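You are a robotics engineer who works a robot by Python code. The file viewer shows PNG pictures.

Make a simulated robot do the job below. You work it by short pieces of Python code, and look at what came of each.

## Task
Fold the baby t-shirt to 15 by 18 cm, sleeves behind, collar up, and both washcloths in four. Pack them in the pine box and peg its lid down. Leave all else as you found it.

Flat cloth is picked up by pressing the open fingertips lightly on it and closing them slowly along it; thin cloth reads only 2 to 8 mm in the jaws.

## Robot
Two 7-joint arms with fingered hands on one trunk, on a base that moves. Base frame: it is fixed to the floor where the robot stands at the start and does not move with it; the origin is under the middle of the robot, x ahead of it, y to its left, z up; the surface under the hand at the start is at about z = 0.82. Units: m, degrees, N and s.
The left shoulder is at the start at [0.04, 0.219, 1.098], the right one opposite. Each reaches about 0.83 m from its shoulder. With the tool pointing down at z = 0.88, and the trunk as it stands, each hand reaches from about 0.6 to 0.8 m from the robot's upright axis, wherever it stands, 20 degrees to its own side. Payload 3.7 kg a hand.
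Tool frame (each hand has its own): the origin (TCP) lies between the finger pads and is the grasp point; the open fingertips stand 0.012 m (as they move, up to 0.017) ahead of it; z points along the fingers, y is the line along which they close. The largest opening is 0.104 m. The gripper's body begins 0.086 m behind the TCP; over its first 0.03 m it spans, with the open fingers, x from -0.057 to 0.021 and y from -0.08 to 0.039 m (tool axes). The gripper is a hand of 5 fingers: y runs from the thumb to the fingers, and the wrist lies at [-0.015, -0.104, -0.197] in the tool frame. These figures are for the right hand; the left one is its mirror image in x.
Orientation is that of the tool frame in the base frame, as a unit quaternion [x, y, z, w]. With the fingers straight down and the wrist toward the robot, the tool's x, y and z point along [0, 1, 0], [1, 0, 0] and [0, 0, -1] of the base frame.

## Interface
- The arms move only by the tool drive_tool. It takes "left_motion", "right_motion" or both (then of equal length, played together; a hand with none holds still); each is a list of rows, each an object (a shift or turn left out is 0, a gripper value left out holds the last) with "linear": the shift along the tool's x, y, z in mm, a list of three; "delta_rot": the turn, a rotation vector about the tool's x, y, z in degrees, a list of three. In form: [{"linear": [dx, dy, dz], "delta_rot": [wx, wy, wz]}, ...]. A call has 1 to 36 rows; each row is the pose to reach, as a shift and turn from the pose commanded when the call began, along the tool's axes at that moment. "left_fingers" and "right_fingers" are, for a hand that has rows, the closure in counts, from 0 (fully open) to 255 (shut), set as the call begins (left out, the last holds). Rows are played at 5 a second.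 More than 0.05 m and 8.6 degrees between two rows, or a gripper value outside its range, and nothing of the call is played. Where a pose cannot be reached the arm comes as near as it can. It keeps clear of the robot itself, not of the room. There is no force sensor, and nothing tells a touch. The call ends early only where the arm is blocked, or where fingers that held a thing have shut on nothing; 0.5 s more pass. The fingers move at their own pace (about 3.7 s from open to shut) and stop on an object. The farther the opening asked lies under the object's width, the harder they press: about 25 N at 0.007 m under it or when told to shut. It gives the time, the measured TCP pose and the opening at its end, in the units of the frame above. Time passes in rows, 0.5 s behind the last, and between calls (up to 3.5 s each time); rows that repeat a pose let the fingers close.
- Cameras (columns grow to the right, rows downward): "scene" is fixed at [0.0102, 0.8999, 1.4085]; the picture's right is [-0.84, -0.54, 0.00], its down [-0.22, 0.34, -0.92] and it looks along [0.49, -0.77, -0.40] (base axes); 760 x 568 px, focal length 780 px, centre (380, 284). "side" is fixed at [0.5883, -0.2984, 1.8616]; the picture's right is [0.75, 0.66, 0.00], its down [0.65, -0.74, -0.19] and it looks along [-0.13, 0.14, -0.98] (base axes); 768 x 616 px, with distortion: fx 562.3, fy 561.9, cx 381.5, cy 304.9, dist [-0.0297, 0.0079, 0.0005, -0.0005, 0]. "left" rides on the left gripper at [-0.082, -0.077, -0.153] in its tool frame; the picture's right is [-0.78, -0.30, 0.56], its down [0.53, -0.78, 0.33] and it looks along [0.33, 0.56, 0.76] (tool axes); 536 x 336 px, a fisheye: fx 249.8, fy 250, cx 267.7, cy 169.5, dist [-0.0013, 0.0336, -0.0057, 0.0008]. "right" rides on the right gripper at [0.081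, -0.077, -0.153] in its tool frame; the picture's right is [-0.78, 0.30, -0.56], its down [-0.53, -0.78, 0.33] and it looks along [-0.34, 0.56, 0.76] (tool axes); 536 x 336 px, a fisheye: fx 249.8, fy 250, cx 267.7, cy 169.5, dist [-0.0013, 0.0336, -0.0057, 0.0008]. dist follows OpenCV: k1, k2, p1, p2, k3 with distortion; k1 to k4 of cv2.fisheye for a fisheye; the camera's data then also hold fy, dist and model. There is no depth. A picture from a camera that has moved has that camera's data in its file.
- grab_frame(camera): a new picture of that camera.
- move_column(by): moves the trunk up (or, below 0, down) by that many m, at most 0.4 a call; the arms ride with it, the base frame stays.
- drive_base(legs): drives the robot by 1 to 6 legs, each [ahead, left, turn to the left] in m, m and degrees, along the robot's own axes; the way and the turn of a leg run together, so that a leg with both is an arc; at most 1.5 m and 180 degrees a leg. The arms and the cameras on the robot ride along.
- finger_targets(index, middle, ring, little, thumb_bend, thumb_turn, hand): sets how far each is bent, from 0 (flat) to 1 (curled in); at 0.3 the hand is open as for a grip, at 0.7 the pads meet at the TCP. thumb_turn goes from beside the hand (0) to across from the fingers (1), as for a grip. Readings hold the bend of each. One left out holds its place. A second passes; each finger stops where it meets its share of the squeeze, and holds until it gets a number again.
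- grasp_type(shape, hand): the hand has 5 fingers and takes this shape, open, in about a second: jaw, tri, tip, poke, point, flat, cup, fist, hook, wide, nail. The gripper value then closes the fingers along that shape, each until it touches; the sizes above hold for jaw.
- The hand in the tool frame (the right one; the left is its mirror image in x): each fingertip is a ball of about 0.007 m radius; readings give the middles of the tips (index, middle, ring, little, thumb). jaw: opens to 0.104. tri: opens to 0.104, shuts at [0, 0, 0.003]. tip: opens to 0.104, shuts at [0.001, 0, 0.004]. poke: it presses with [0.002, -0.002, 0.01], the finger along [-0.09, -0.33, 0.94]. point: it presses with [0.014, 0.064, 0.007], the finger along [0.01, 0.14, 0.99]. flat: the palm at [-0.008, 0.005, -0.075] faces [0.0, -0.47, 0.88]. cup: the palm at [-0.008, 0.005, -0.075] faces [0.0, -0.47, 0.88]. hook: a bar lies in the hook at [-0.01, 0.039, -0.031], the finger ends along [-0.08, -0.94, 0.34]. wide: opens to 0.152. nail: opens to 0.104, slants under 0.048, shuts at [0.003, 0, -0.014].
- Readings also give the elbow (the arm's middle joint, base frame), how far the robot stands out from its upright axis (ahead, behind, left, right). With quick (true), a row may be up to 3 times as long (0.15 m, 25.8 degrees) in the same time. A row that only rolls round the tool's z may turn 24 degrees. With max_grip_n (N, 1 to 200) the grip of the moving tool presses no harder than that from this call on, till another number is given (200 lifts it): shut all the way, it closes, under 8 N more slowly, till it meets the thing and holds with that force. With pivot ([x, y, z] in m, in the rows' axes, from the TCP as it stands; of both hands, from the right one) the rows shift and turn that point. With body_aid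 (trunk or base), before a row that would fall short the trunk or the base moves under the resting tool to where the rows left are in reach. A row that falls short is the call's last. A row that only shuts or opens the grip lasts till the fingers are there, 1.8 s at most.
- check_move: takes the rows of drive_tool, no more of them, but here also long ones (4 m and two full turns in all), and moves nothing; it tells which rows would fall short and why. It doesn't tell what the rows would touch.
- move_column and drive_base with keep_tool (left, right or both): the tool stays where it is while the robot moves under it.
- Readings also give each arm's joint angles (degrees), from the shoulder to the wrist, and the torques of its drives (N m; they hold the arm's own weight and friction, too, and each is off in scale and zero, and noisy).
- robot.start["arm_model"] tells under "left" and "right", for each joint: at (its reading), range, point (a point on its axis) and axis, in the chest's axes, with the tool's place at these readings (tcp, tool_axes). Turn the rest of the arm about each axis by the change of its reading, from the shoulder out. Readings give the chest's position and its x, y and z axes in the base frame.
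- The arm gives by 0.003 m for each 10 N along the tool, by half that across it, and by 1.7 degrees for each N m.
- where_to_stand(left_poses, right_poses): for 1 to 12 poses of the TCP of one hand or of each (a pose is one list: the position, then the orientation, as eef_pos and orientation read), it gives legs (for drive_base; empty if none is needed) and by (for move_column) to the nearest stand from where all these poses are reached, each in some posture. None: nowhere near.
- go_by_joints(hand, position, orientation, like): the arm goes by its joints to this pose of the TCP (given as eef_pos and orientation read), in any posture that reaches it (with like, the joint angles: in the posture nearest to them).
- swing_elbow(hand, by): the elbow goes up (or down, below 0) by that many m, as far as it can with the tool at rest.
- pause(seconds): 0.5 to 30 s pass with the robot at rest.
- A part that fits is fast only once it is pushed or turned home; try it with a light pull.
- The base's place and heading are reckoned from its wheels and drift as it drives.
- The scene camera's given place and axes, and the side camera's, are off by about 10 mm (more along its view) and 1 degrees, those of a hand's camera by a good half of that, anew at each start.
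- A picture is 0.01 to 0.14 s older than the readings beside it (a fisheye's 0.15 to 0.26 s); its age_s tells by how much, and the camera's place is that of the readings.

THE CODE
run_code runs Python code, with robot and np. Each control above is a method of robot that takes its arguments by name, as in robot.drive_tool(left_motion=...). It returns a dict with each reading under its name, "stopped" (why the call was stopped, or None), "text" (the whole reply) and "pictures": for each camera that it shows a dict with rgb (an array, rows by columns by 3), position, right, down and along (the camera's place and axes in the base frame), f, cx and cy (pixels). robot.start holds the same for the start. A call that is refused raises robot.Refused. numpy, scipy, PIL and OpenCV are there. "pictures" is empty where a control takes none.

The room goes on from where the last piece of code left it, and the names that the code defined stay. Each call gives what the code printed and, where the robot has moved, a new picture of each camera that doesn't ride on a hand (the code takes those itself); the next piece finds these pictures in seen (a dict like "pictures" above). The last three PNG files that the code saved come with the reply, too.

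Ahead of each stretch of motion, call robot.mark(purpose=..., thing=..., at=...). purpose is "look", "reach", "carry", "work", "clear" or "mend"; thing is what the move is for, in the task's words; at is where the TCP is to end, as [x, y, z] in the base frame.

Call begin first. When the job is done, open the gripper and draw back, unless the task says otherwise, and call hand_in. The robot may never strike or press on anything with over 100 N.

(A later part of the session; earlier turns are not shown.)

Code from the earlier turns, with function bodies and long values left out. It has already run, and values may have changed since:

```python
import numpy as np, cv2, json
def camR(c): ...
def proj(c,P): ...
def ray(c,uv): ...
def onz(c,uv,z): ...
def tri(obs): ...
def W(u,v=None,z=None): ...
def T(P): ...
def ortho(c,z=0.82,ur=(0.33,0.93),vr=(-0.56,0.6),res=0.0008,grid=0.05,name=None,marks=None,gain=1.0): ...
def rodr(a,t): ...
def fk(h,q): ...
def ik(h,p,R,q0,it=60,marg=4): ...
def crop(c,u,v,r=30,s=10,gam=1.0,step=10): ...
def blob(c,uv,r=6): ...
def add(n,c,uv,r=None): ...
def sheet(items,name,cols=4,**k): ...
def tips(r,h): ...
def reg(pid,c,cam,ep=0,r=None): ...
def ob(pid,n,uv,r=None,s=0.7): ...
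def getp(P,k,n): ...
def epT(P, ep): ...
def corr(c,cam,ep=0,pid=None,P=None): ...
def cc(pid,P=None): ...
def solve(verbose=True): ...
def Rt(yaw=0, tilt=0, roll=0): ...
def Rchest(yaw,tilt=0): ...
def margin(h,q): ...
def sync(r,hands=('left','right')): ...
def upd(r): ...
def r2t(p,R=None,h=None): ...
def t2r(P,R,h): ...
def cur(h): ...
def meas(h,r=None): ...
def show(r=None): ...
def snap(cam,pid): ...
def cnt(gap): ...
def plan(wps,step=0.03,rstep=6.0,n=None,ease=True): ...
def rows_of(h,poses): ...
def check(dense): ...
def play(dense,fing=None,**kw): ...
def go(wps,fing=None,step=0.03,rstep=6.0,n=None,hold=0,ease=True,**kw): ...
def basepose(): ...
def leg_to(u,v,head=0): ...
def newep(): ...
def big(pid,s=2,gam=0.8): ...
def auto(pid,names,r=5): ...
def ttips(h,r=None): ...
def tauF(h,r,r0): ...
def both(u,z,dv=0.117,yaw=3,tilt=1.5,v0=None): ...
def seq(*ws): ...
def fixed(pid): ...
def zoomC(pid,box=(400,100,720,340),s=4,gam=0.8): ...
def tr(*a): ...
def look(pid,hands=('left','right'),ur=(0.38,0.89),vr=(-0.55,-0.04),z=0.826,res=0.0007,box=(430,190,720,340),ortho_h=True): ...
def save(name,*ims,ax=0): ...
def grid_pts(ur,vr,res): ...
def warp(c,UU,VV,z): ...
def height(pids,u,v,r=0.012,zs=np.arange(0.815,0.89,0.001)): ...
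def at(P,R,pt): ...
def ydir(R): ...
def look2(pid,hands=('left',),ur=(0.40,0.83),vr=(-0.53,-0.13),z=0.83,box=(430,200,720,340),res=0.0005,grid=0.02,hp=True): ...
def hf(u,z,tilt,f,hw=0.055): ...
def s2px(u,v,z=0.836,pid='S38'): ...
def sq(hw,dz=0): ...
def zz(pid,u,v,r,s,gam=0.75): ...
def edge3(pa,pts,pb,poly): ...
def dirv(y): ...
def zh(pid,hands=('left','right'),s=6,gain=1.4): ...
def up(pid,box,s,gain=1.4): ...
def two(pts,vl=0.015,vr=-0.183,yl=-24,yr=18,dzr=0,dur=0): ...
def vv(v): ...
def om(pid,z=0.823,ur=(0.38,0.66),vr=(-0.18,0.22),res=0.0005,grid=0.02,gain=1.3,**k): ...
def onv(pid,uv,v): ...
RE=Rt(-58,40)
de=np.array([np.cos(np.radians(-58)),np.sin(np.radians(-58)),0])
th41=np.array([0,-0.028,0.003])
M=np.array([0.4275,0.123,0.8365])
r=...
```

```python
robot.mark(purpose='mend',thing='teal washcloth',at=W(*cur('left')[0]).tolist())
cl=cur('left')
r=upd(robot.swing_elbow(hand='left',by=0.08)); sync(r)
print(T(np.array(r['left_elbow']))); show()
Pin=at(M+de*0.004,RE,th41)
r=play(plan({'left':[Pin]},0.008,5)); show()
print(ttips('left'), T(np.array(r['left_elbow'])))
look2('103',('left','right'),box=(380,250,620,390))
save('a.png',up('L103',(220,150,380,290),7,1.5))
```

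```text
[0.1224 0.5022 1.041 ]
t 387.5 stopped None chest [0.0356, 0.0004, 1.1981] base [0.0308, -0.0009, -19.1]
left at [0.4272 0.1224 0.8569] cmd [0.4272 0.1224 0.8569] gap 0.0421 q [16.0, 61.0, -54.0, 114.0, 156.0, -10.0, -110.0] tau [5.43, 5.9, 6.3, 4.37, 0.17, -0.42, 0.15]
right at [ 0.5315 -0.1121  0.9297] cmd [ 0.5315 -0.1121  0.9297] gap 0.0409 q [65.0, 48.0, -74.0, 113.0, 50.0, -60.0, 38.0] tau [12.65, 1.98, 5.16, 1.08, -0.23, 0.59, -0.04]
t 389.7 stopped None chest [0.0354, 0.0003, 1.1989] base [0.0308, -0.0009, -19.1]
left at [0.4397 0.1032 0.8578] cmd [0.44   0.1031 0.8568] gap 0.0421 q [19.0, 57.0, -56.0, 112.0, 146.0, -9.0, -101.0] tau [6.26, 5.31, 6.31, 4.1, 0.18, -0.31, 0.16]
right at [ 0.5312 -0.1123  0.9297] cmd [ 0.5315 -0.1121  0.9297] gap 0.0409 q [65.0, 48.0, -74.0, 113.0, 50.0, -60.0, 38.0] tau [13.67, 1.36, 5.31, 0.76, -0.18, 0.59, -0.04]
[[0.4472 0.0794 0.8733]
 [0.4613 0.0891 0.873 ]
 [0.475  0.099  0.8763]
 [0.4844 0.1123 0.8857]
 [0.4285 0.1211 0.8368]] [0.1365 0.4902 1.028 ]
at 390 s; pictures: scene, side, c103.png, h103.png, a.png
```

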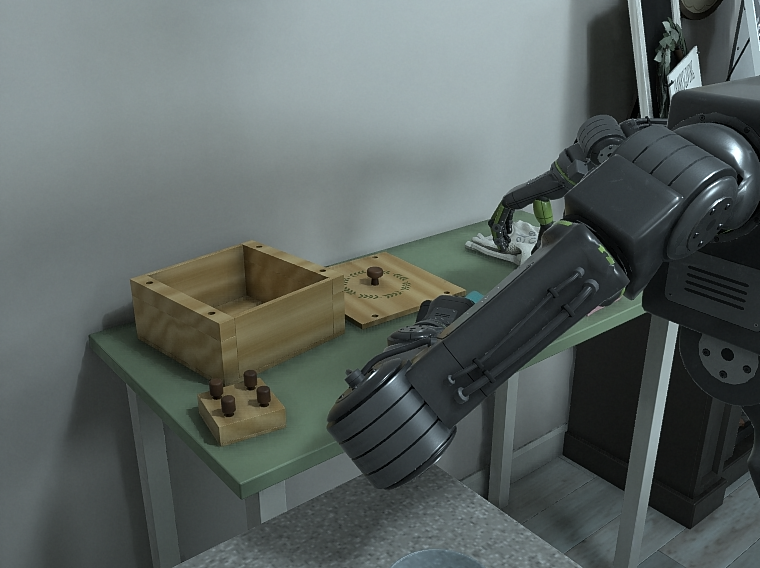

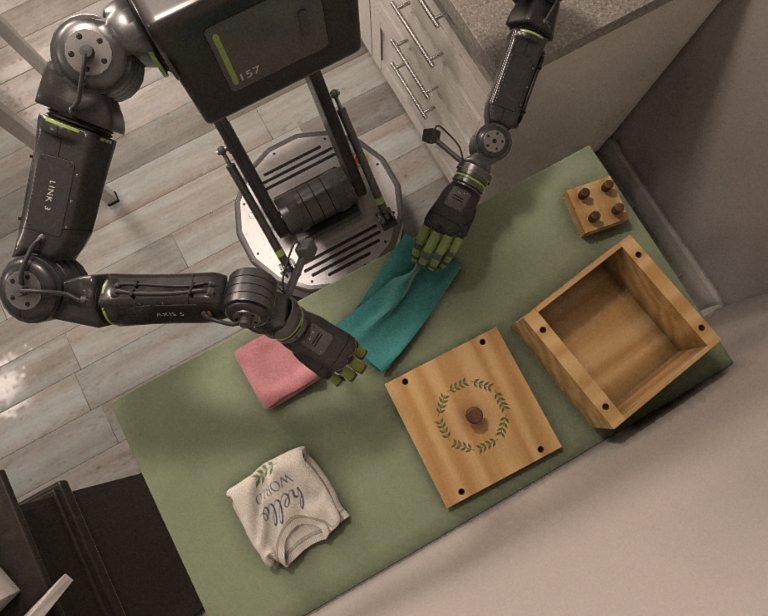

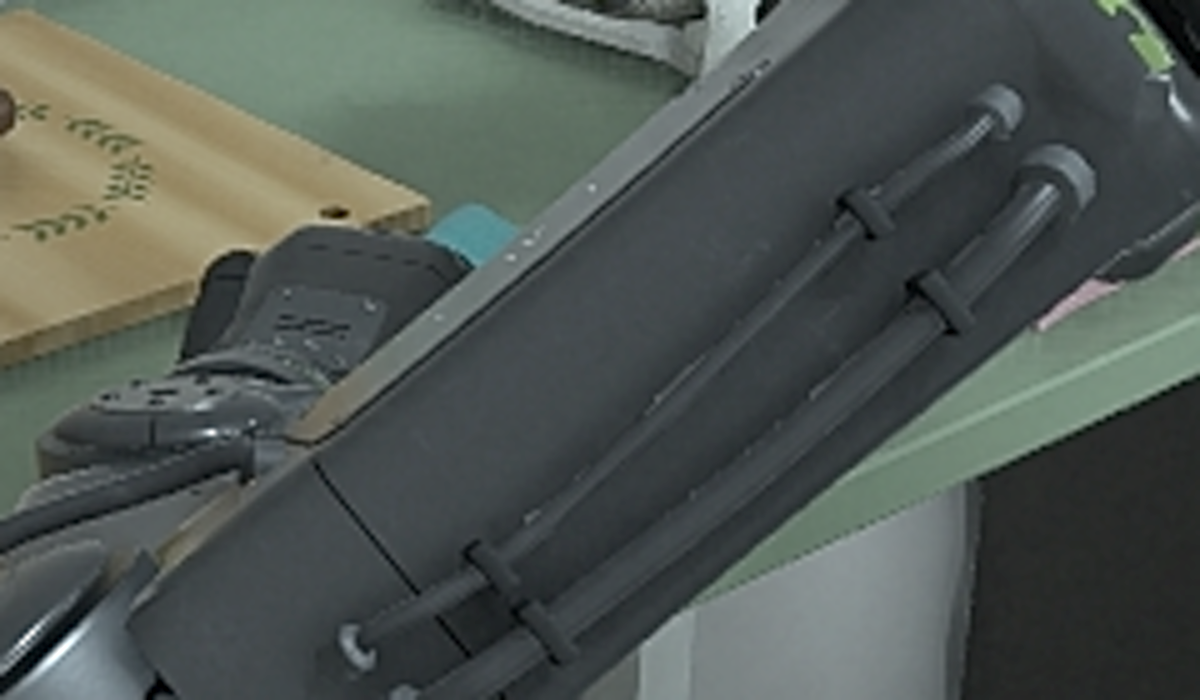

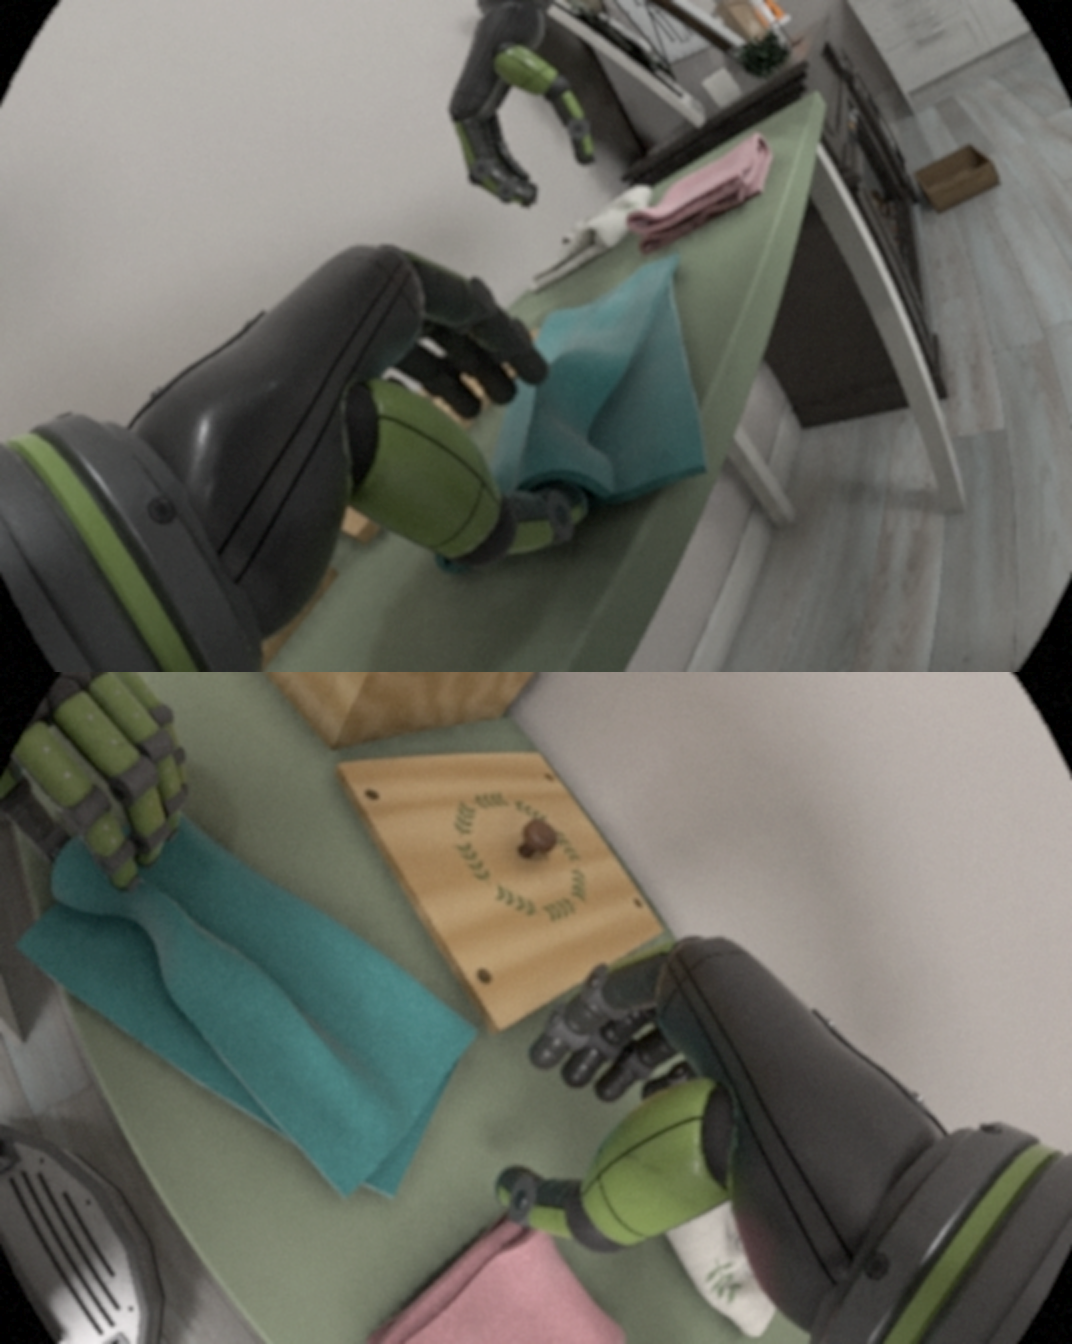

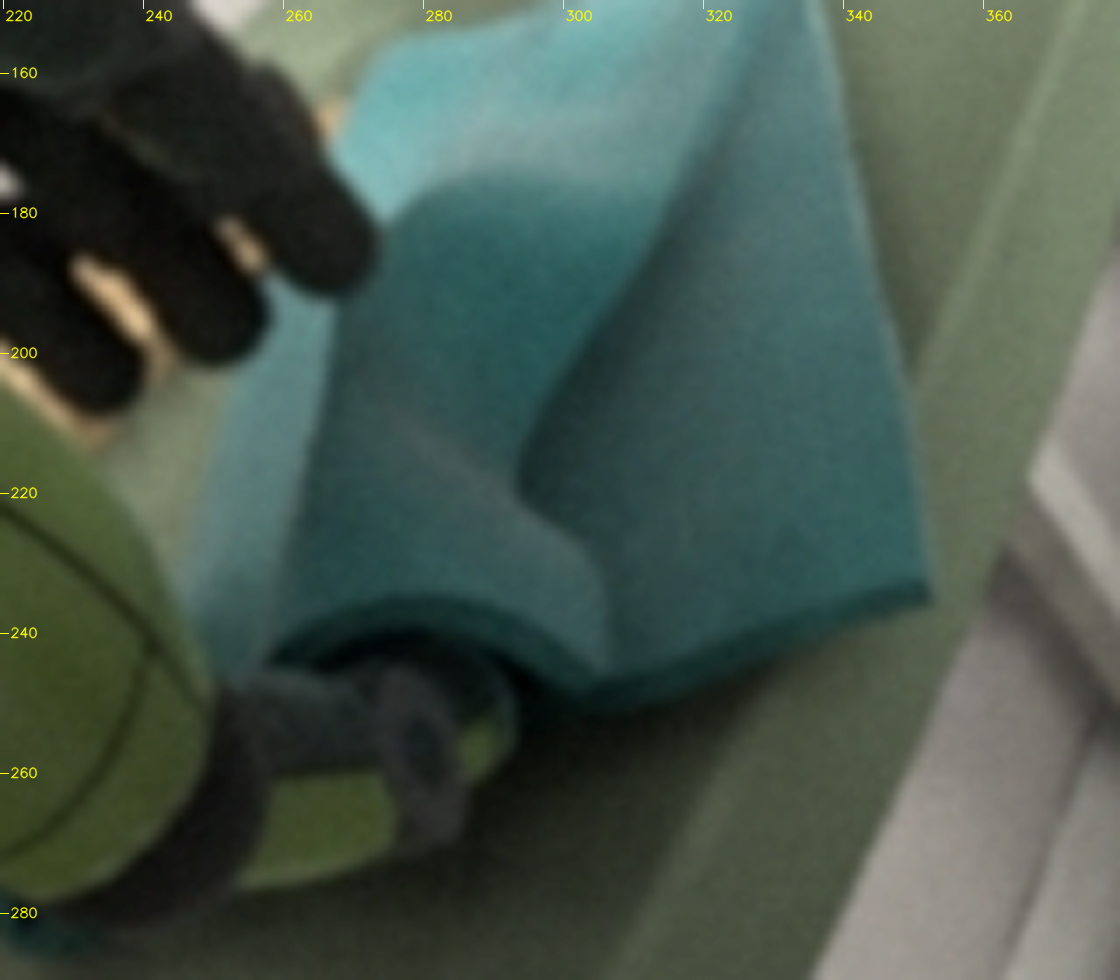

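```python
P=np.array(Pin[0]); 
robot.mark(purpose='mend',thing='teal washcloth',at=W(0.428,0.108,0.885).tolist())
r=play({'left':[(P+de*0.0005*k+[0,0,-0.0003*k],RE) for k in range(1,10)]},{'left':255}); print(ttips('left'))
r=play(plan({'left':[((0.436,0.105,0.872),Rt(-60,37)),((0.432,0.105,0.886),Rt(-62,34))]},0.008,4)); show()
print(T(np.array(r['left_elbow'])))
look2('104',('left','right'),box=(380,250,620,390))
save('a.png',om('S104',z=0.83,ur=(0.36,0.62),vr=(-0.16,0.18),res=0.0004),om('R104',z=0.83,ur=(0.36,0.62),vr=(-0.16,0.18),res=0.0004),ax=0)
```

```text
[[0.4396 0.09   0.8549]
 [0.4552 0.1017 0.8539]
 [0.4652 0.115  0.8544]
 [0.4751 0.1281 0.8659]
 [0.4404 0.1028 0.8473]]
t 395.7 stopped None chest [0.0356, 0.0003, 1.197] base [0.0308, -0.0009, -19.1]
left at [0.4316 0.1061 0.8867] cmd [0.432 0.105 0.886] gap 0.0 q [45.0, 65.0, -80.0, 118.0, 136.0, -4.0, -80.0] tau [7.87, 4.37, 6.64, 3.27, -0.01, 0.18, 0.17]
right at [ 0.5313 -0.1122  0.9297] cmd [ 0.5315 -0.1121  0.9297] gap 0.0409 q [65.0, 48.0, -74.0, 113.0, 50.0, -60.0, 38.0] tau [13.1, 1.83, 5.39, 1.21, -0.18, 0.5, -0.05]
[0.1757 0.5116 1.0921]
at 396 s; pictures: scene, side, c104.png, h104.png, a.png
```

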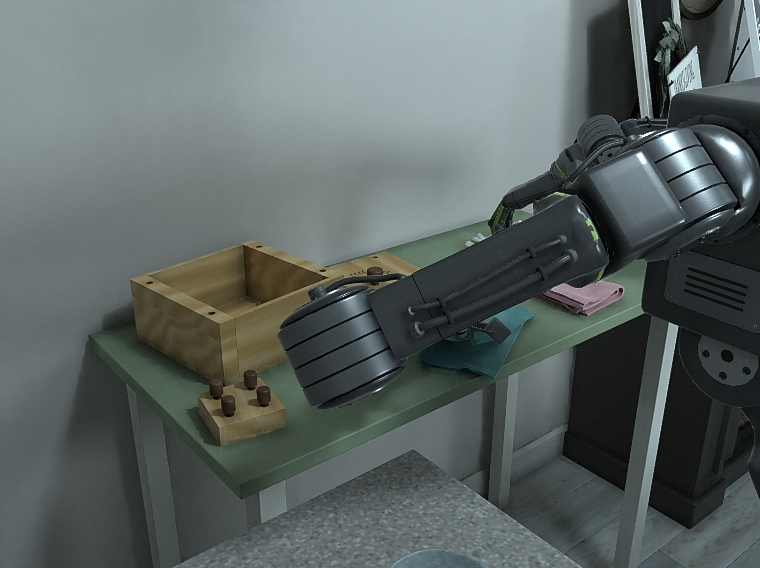

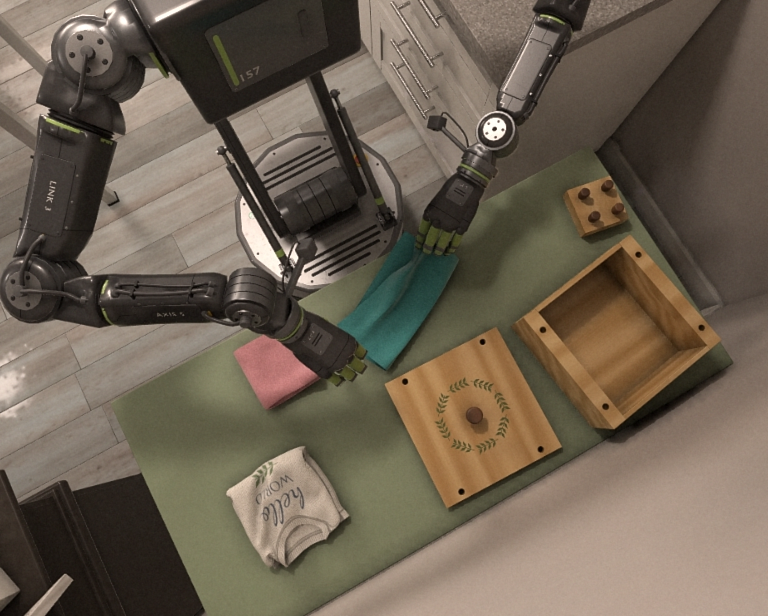

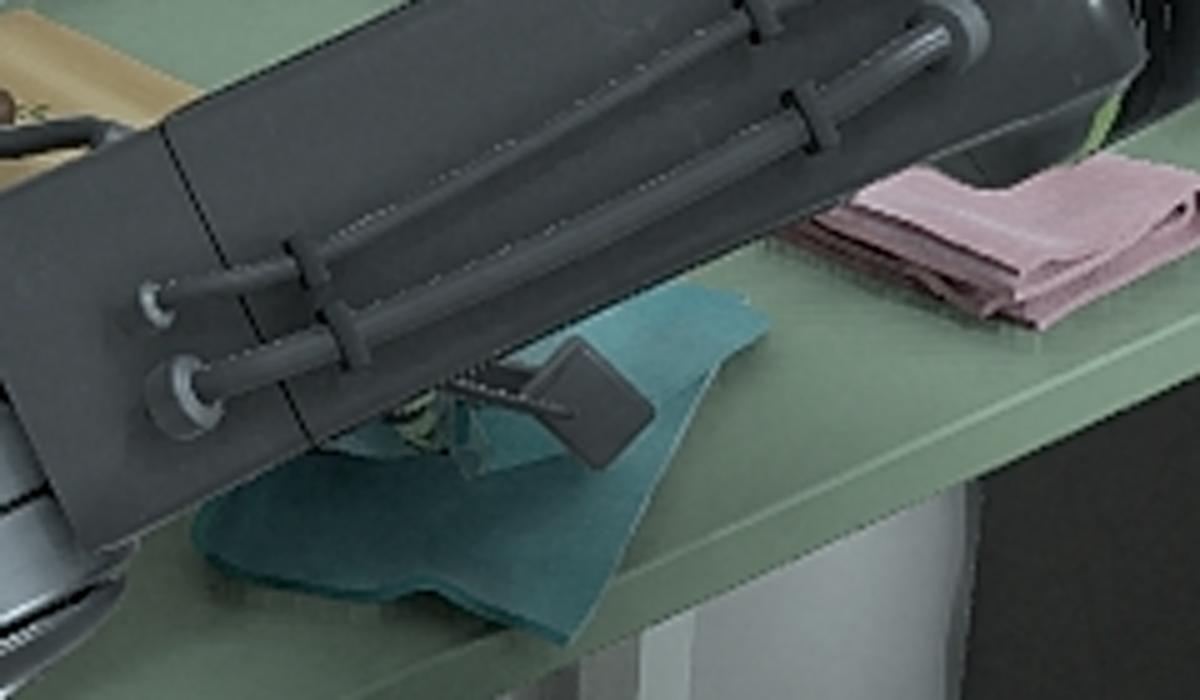

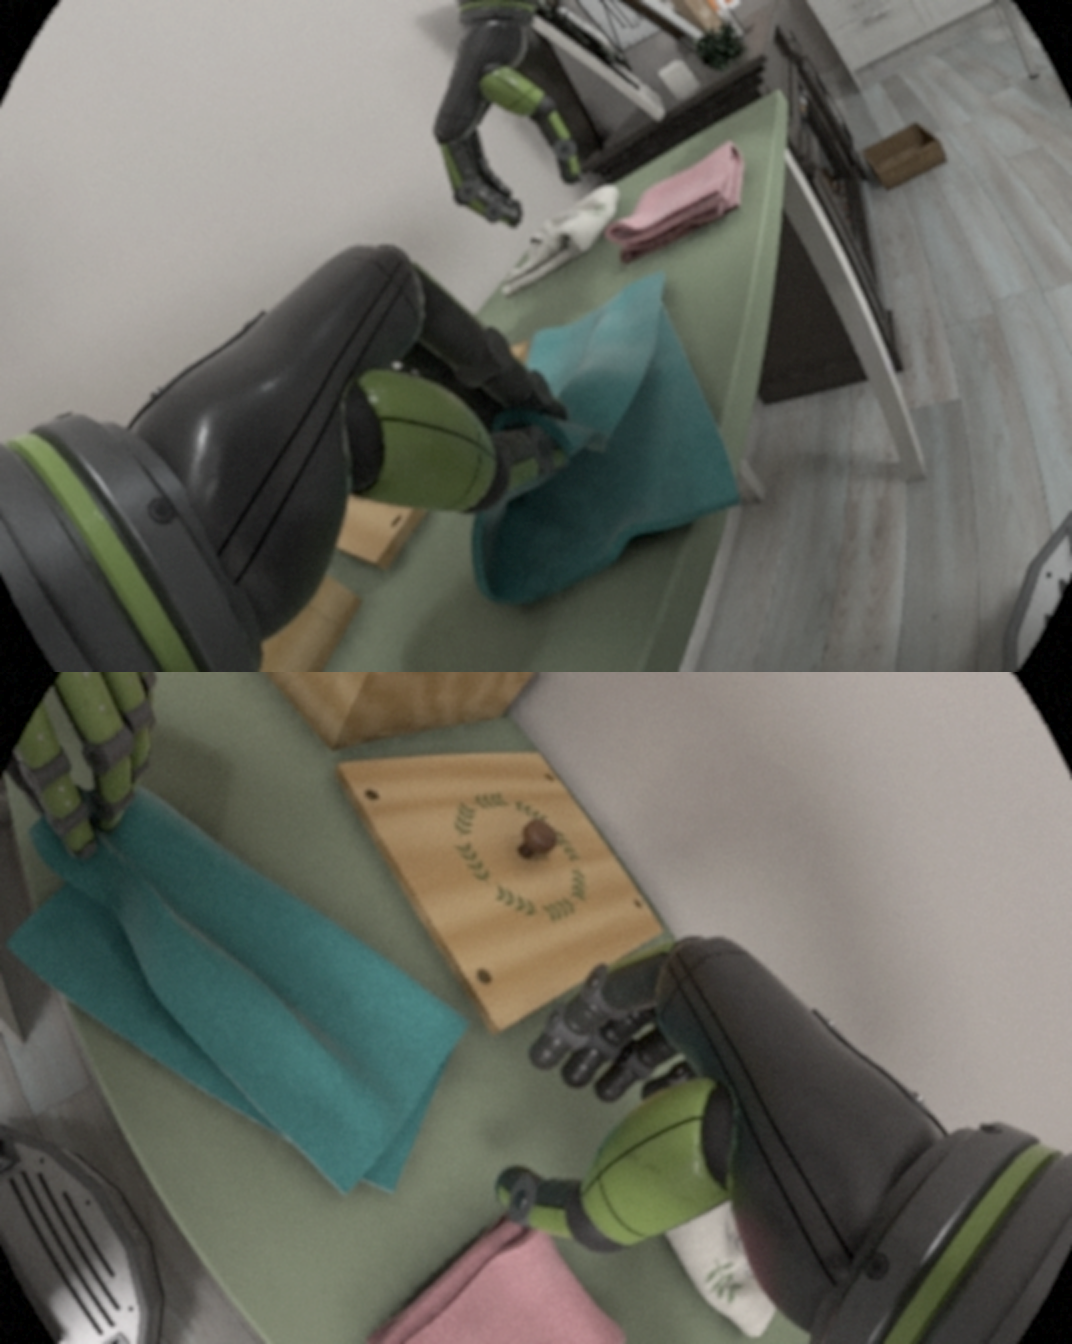

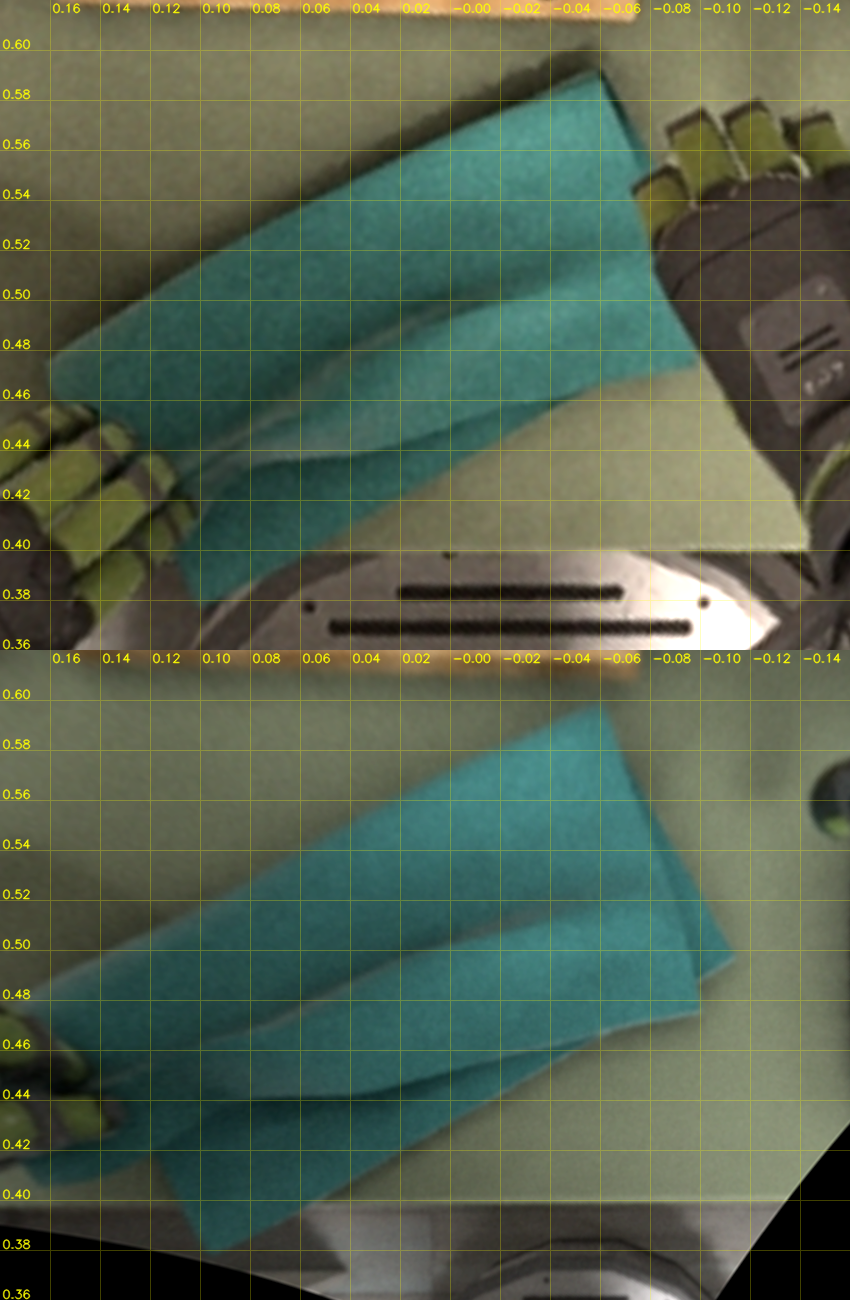

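```python
save('a.png',up('L104',(220,150,390,310),6,1.7))
save('b.png',up('R104',(0,40,130,180),6,1.5),up('C104',(410,300,520,390),7,1.5),ax=1)
```

```text
at 396 s; pictures: a.png, b.png
```

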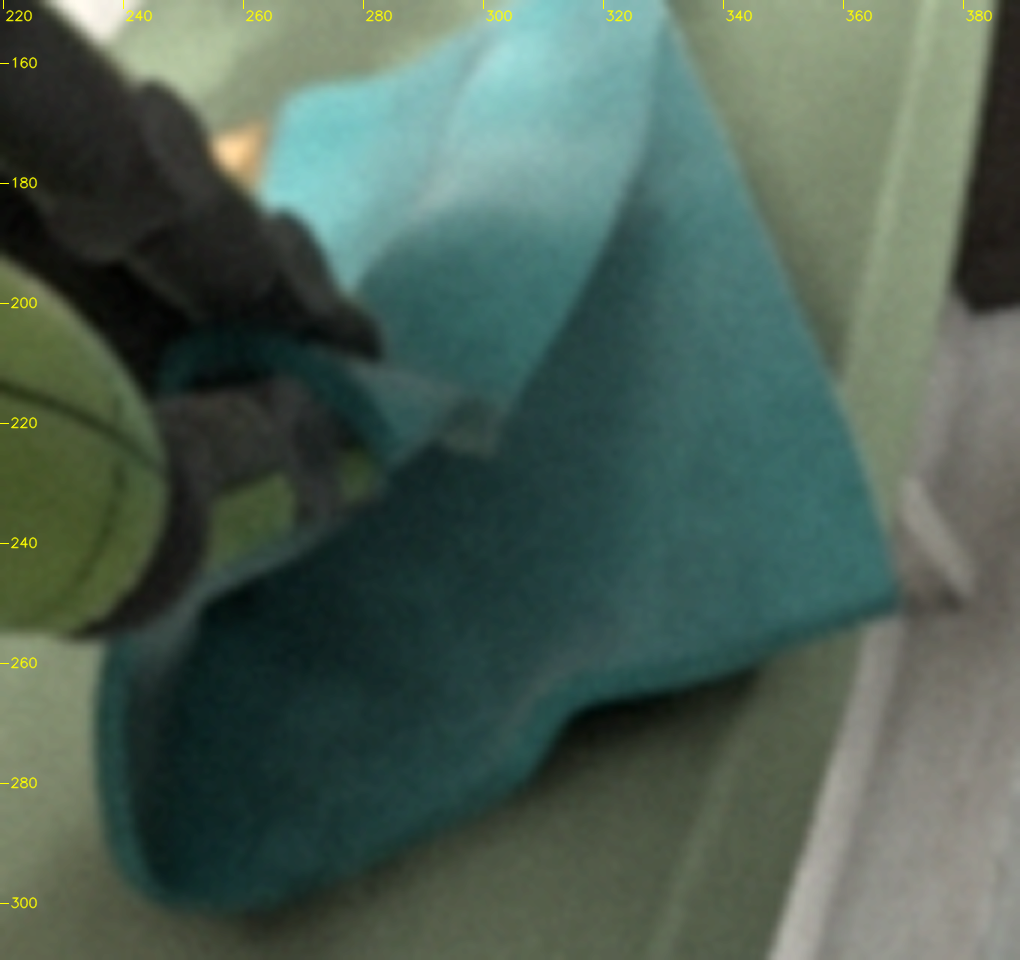

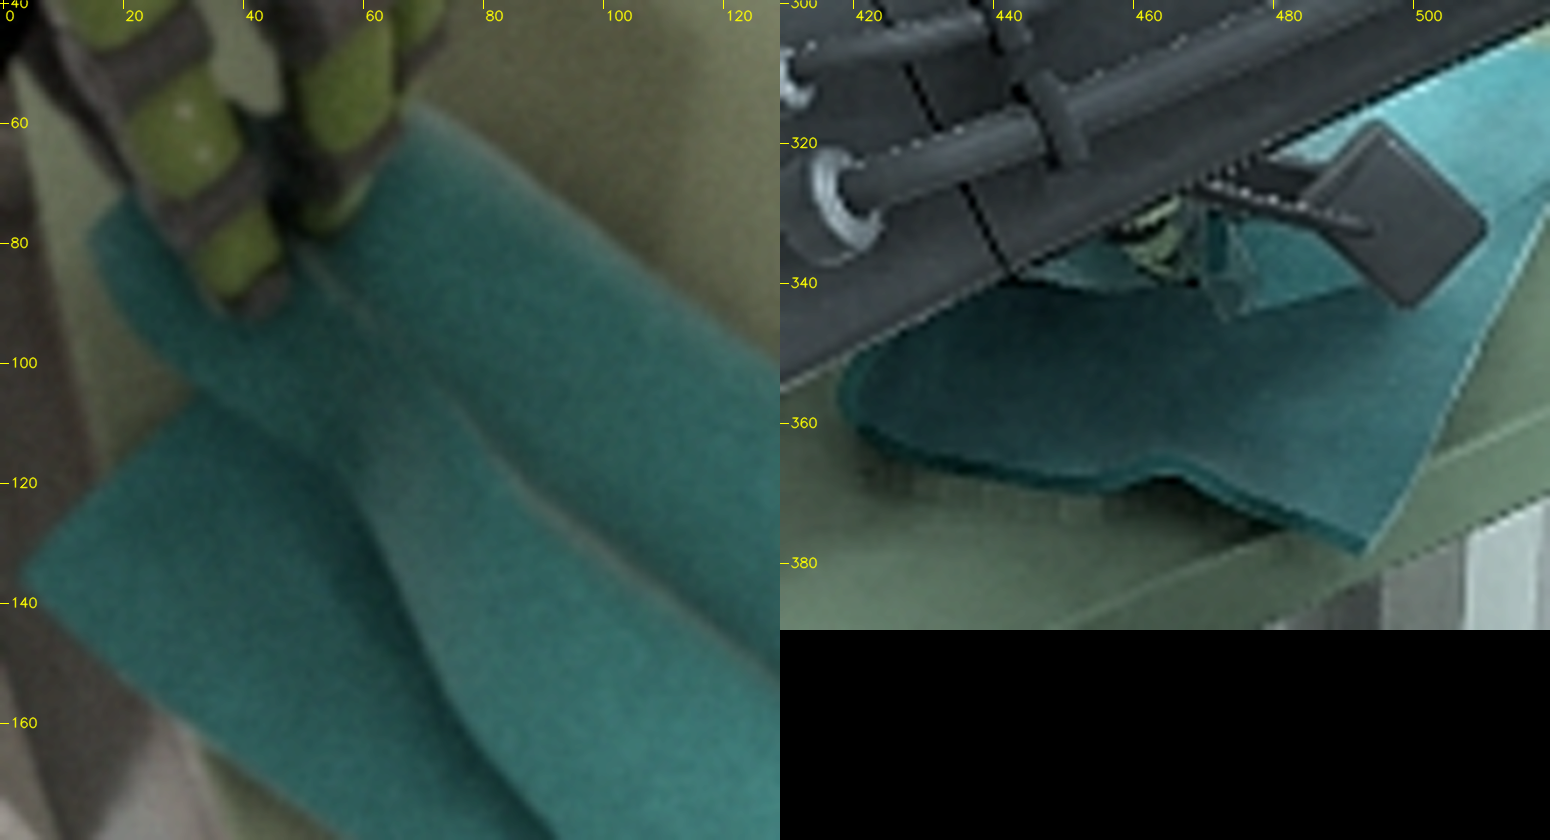

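```python
tr(('L104',(284,227)),('R104',(14,79)),('C104',(471,339)))
robot.mark(purpose='mend',thing='teal washcloth',at=W(*cur('left')[0]).tolist())
r=upd(robot.finger_targets(index=0.52,middle=0.52,ring=0.52,little=0.52,hand='left'))
print(r['left_bend'],ttips('left'))
look2('105',('left','right'),box=(380,250,620,390))
save('a.png',up('L105',(220,150,390,310),6,1.7))
```

```text
[0.4094 0.1166 0.8804] [[3.3, 3.4], [1.2, -1.6], [1.0, -1.6]]
[0.43, 0.52, 0.56, 0.55, 0.78, 1.0] [[0.4427 0.0709 0.9039]
 [0.4536 0.0873 0.9002]
 [0.4657 0.1001 0.9005]
 [0.4777 0.1103 0.9125]
 [0.4357 0.0913 0.9112]]
at 397 s; pictures: scene, side, c105.png, h105.png, a.png
```

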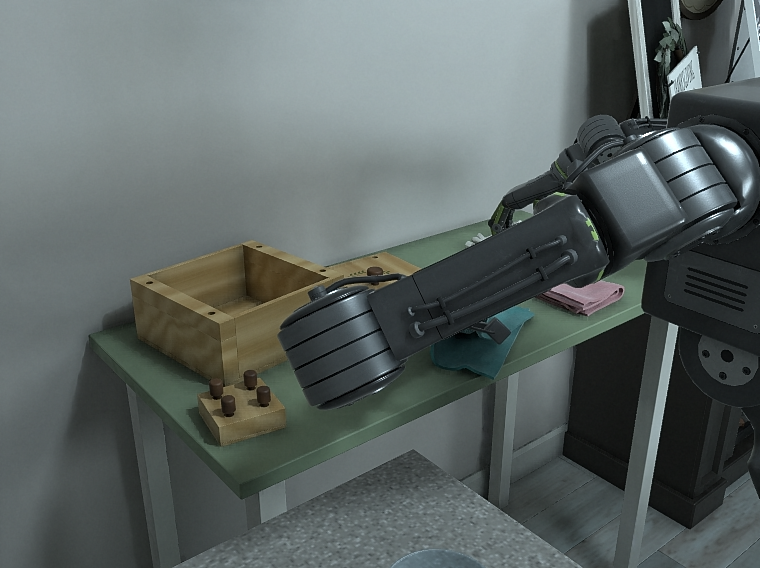

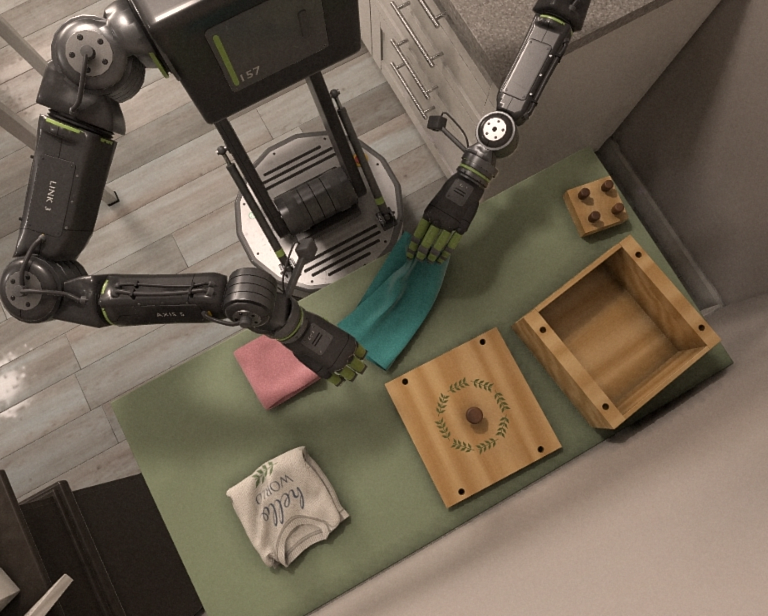

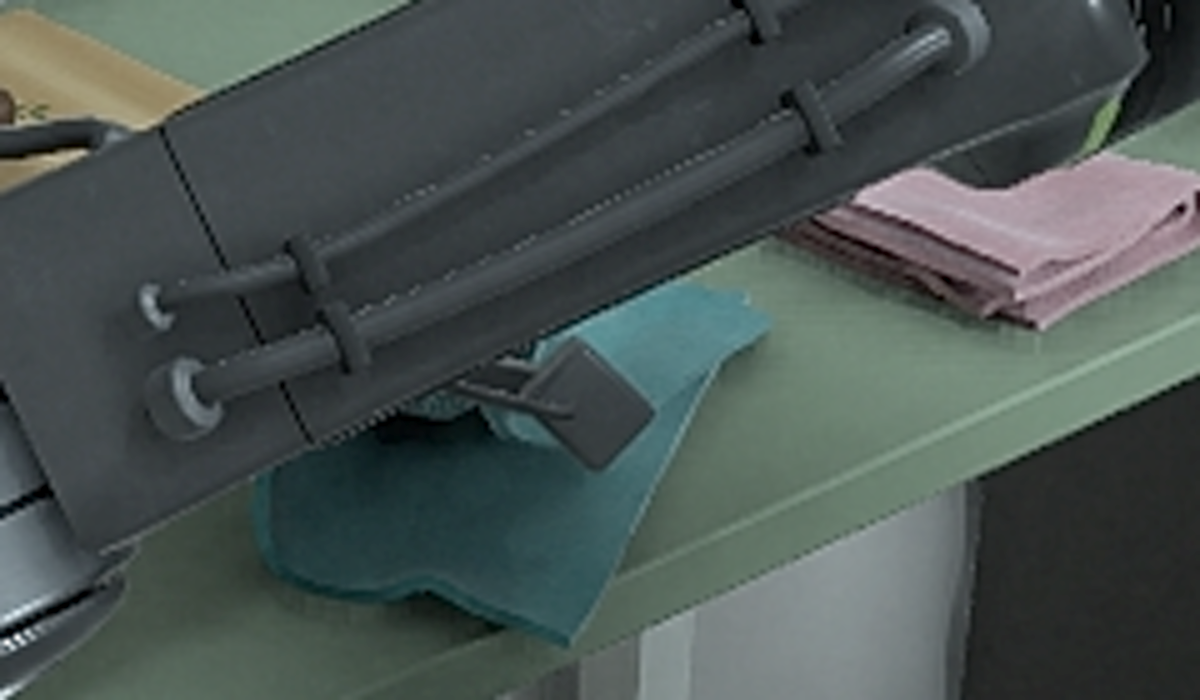

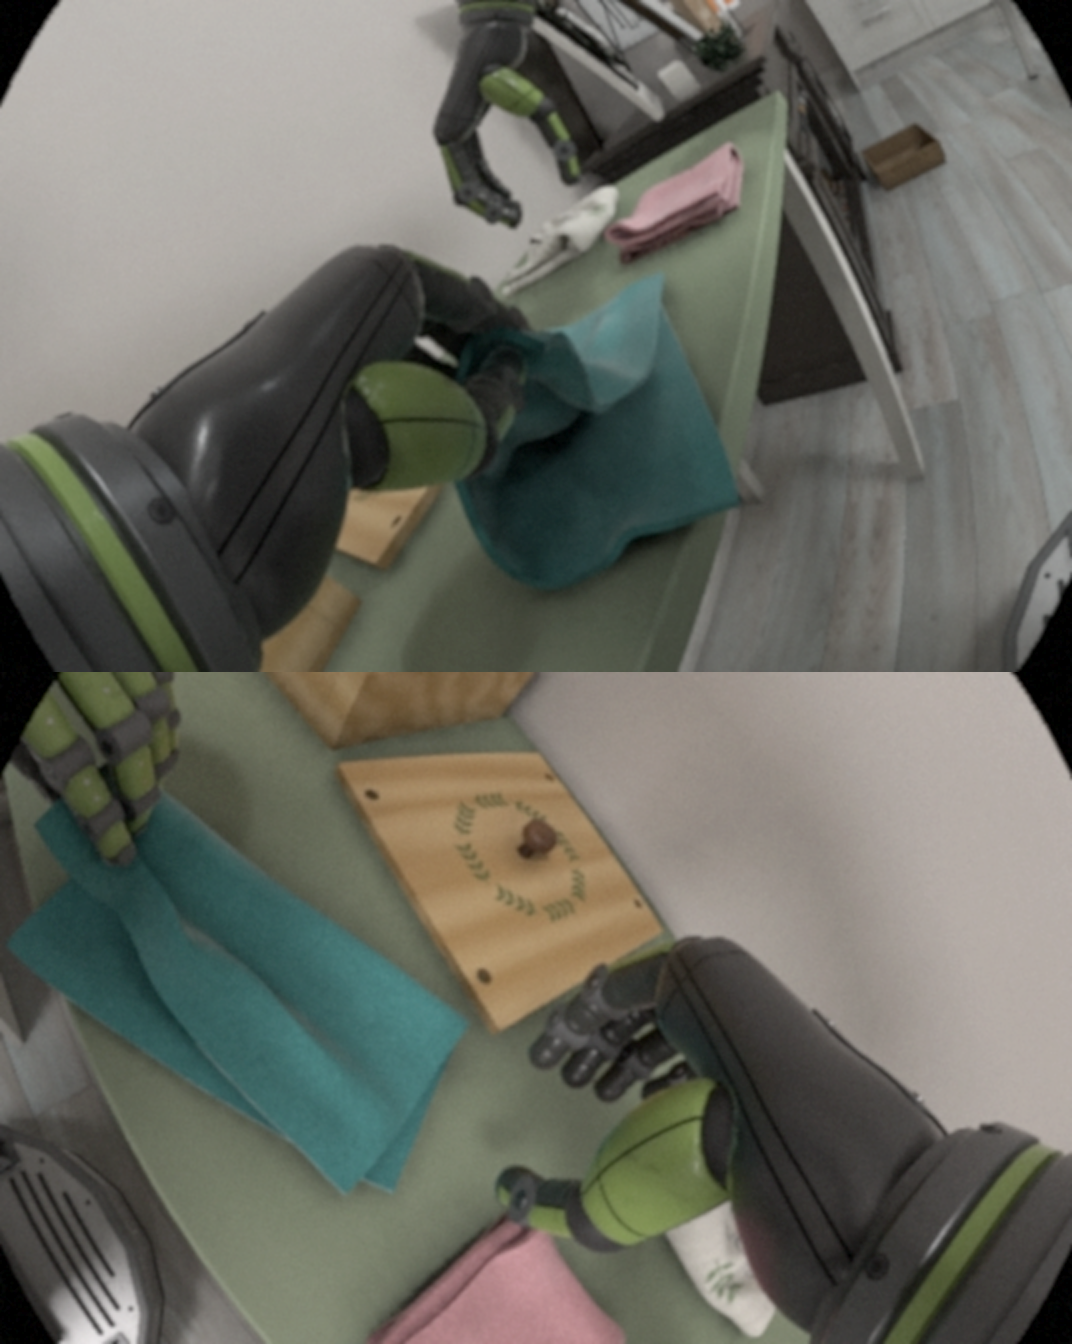

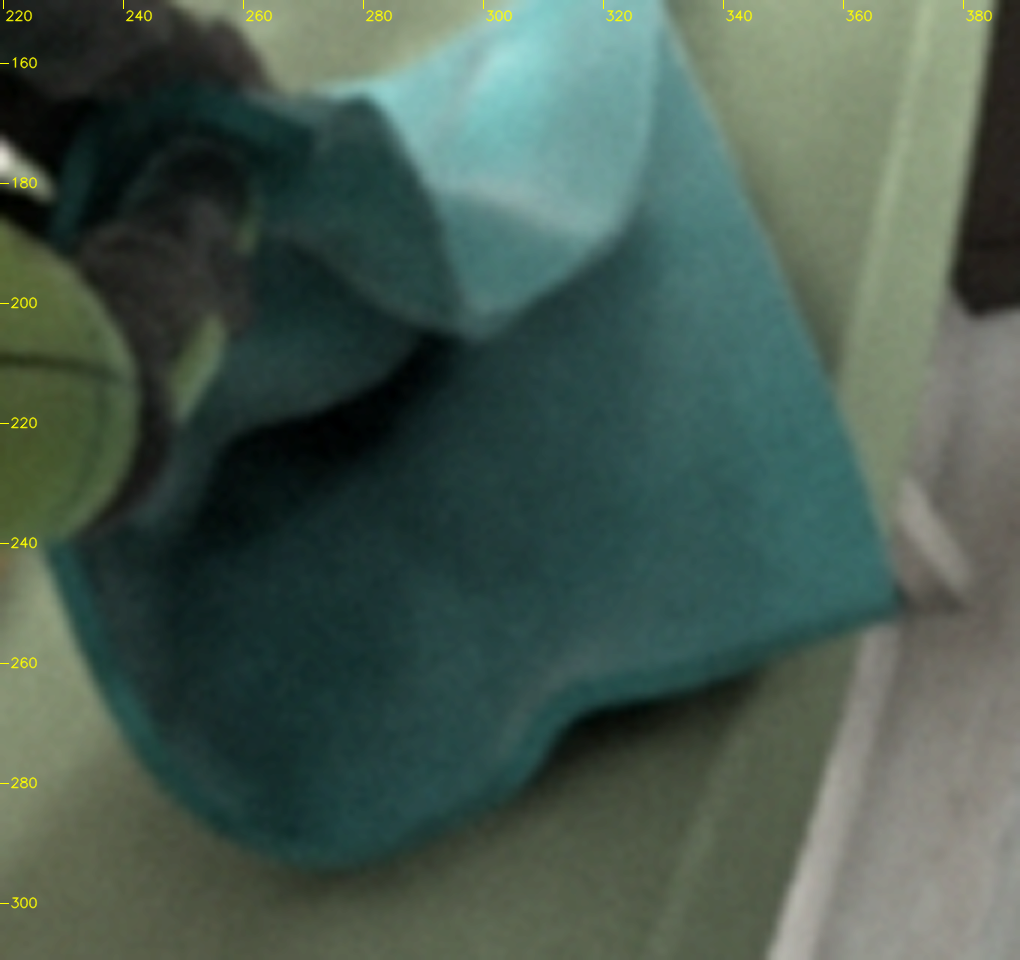

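```python
r=upd(robot.finger_targets(index=0.47,middle=0.47,ring=0.47,little=0.47,thumb_bend=0.66,hand='left'))
print(r['left_bend'],ttips('left'), r['left_fingertips'])
look2('106',('left','right'),box=(380,250,620,390))
save('a.png',up('L106',(220,150,390,310),6,1.7))
```

```text
[0.47, 0.47, 0.47, 0.47, 0.67, 1.0] [[0.4426 0.0746 0.9041]
 [0.4576 0.0831 0.9046]
 [0.4712 0.093  0.9079]
 [0.4811 0.1025 0.9192]
 [0.4306 0.1155 0.8765]] [[-0.0055, 0.037, 0.0043], [0.0117, 0.0369, 0.0037], [0.0284, 0.037, -0.0003], [0.0416, 0.0404, -0.0117], [0.0034, -0.013, 0.0035]]
at 398 s; pictures: scene, side, c106.png, h106.png, a.png
```

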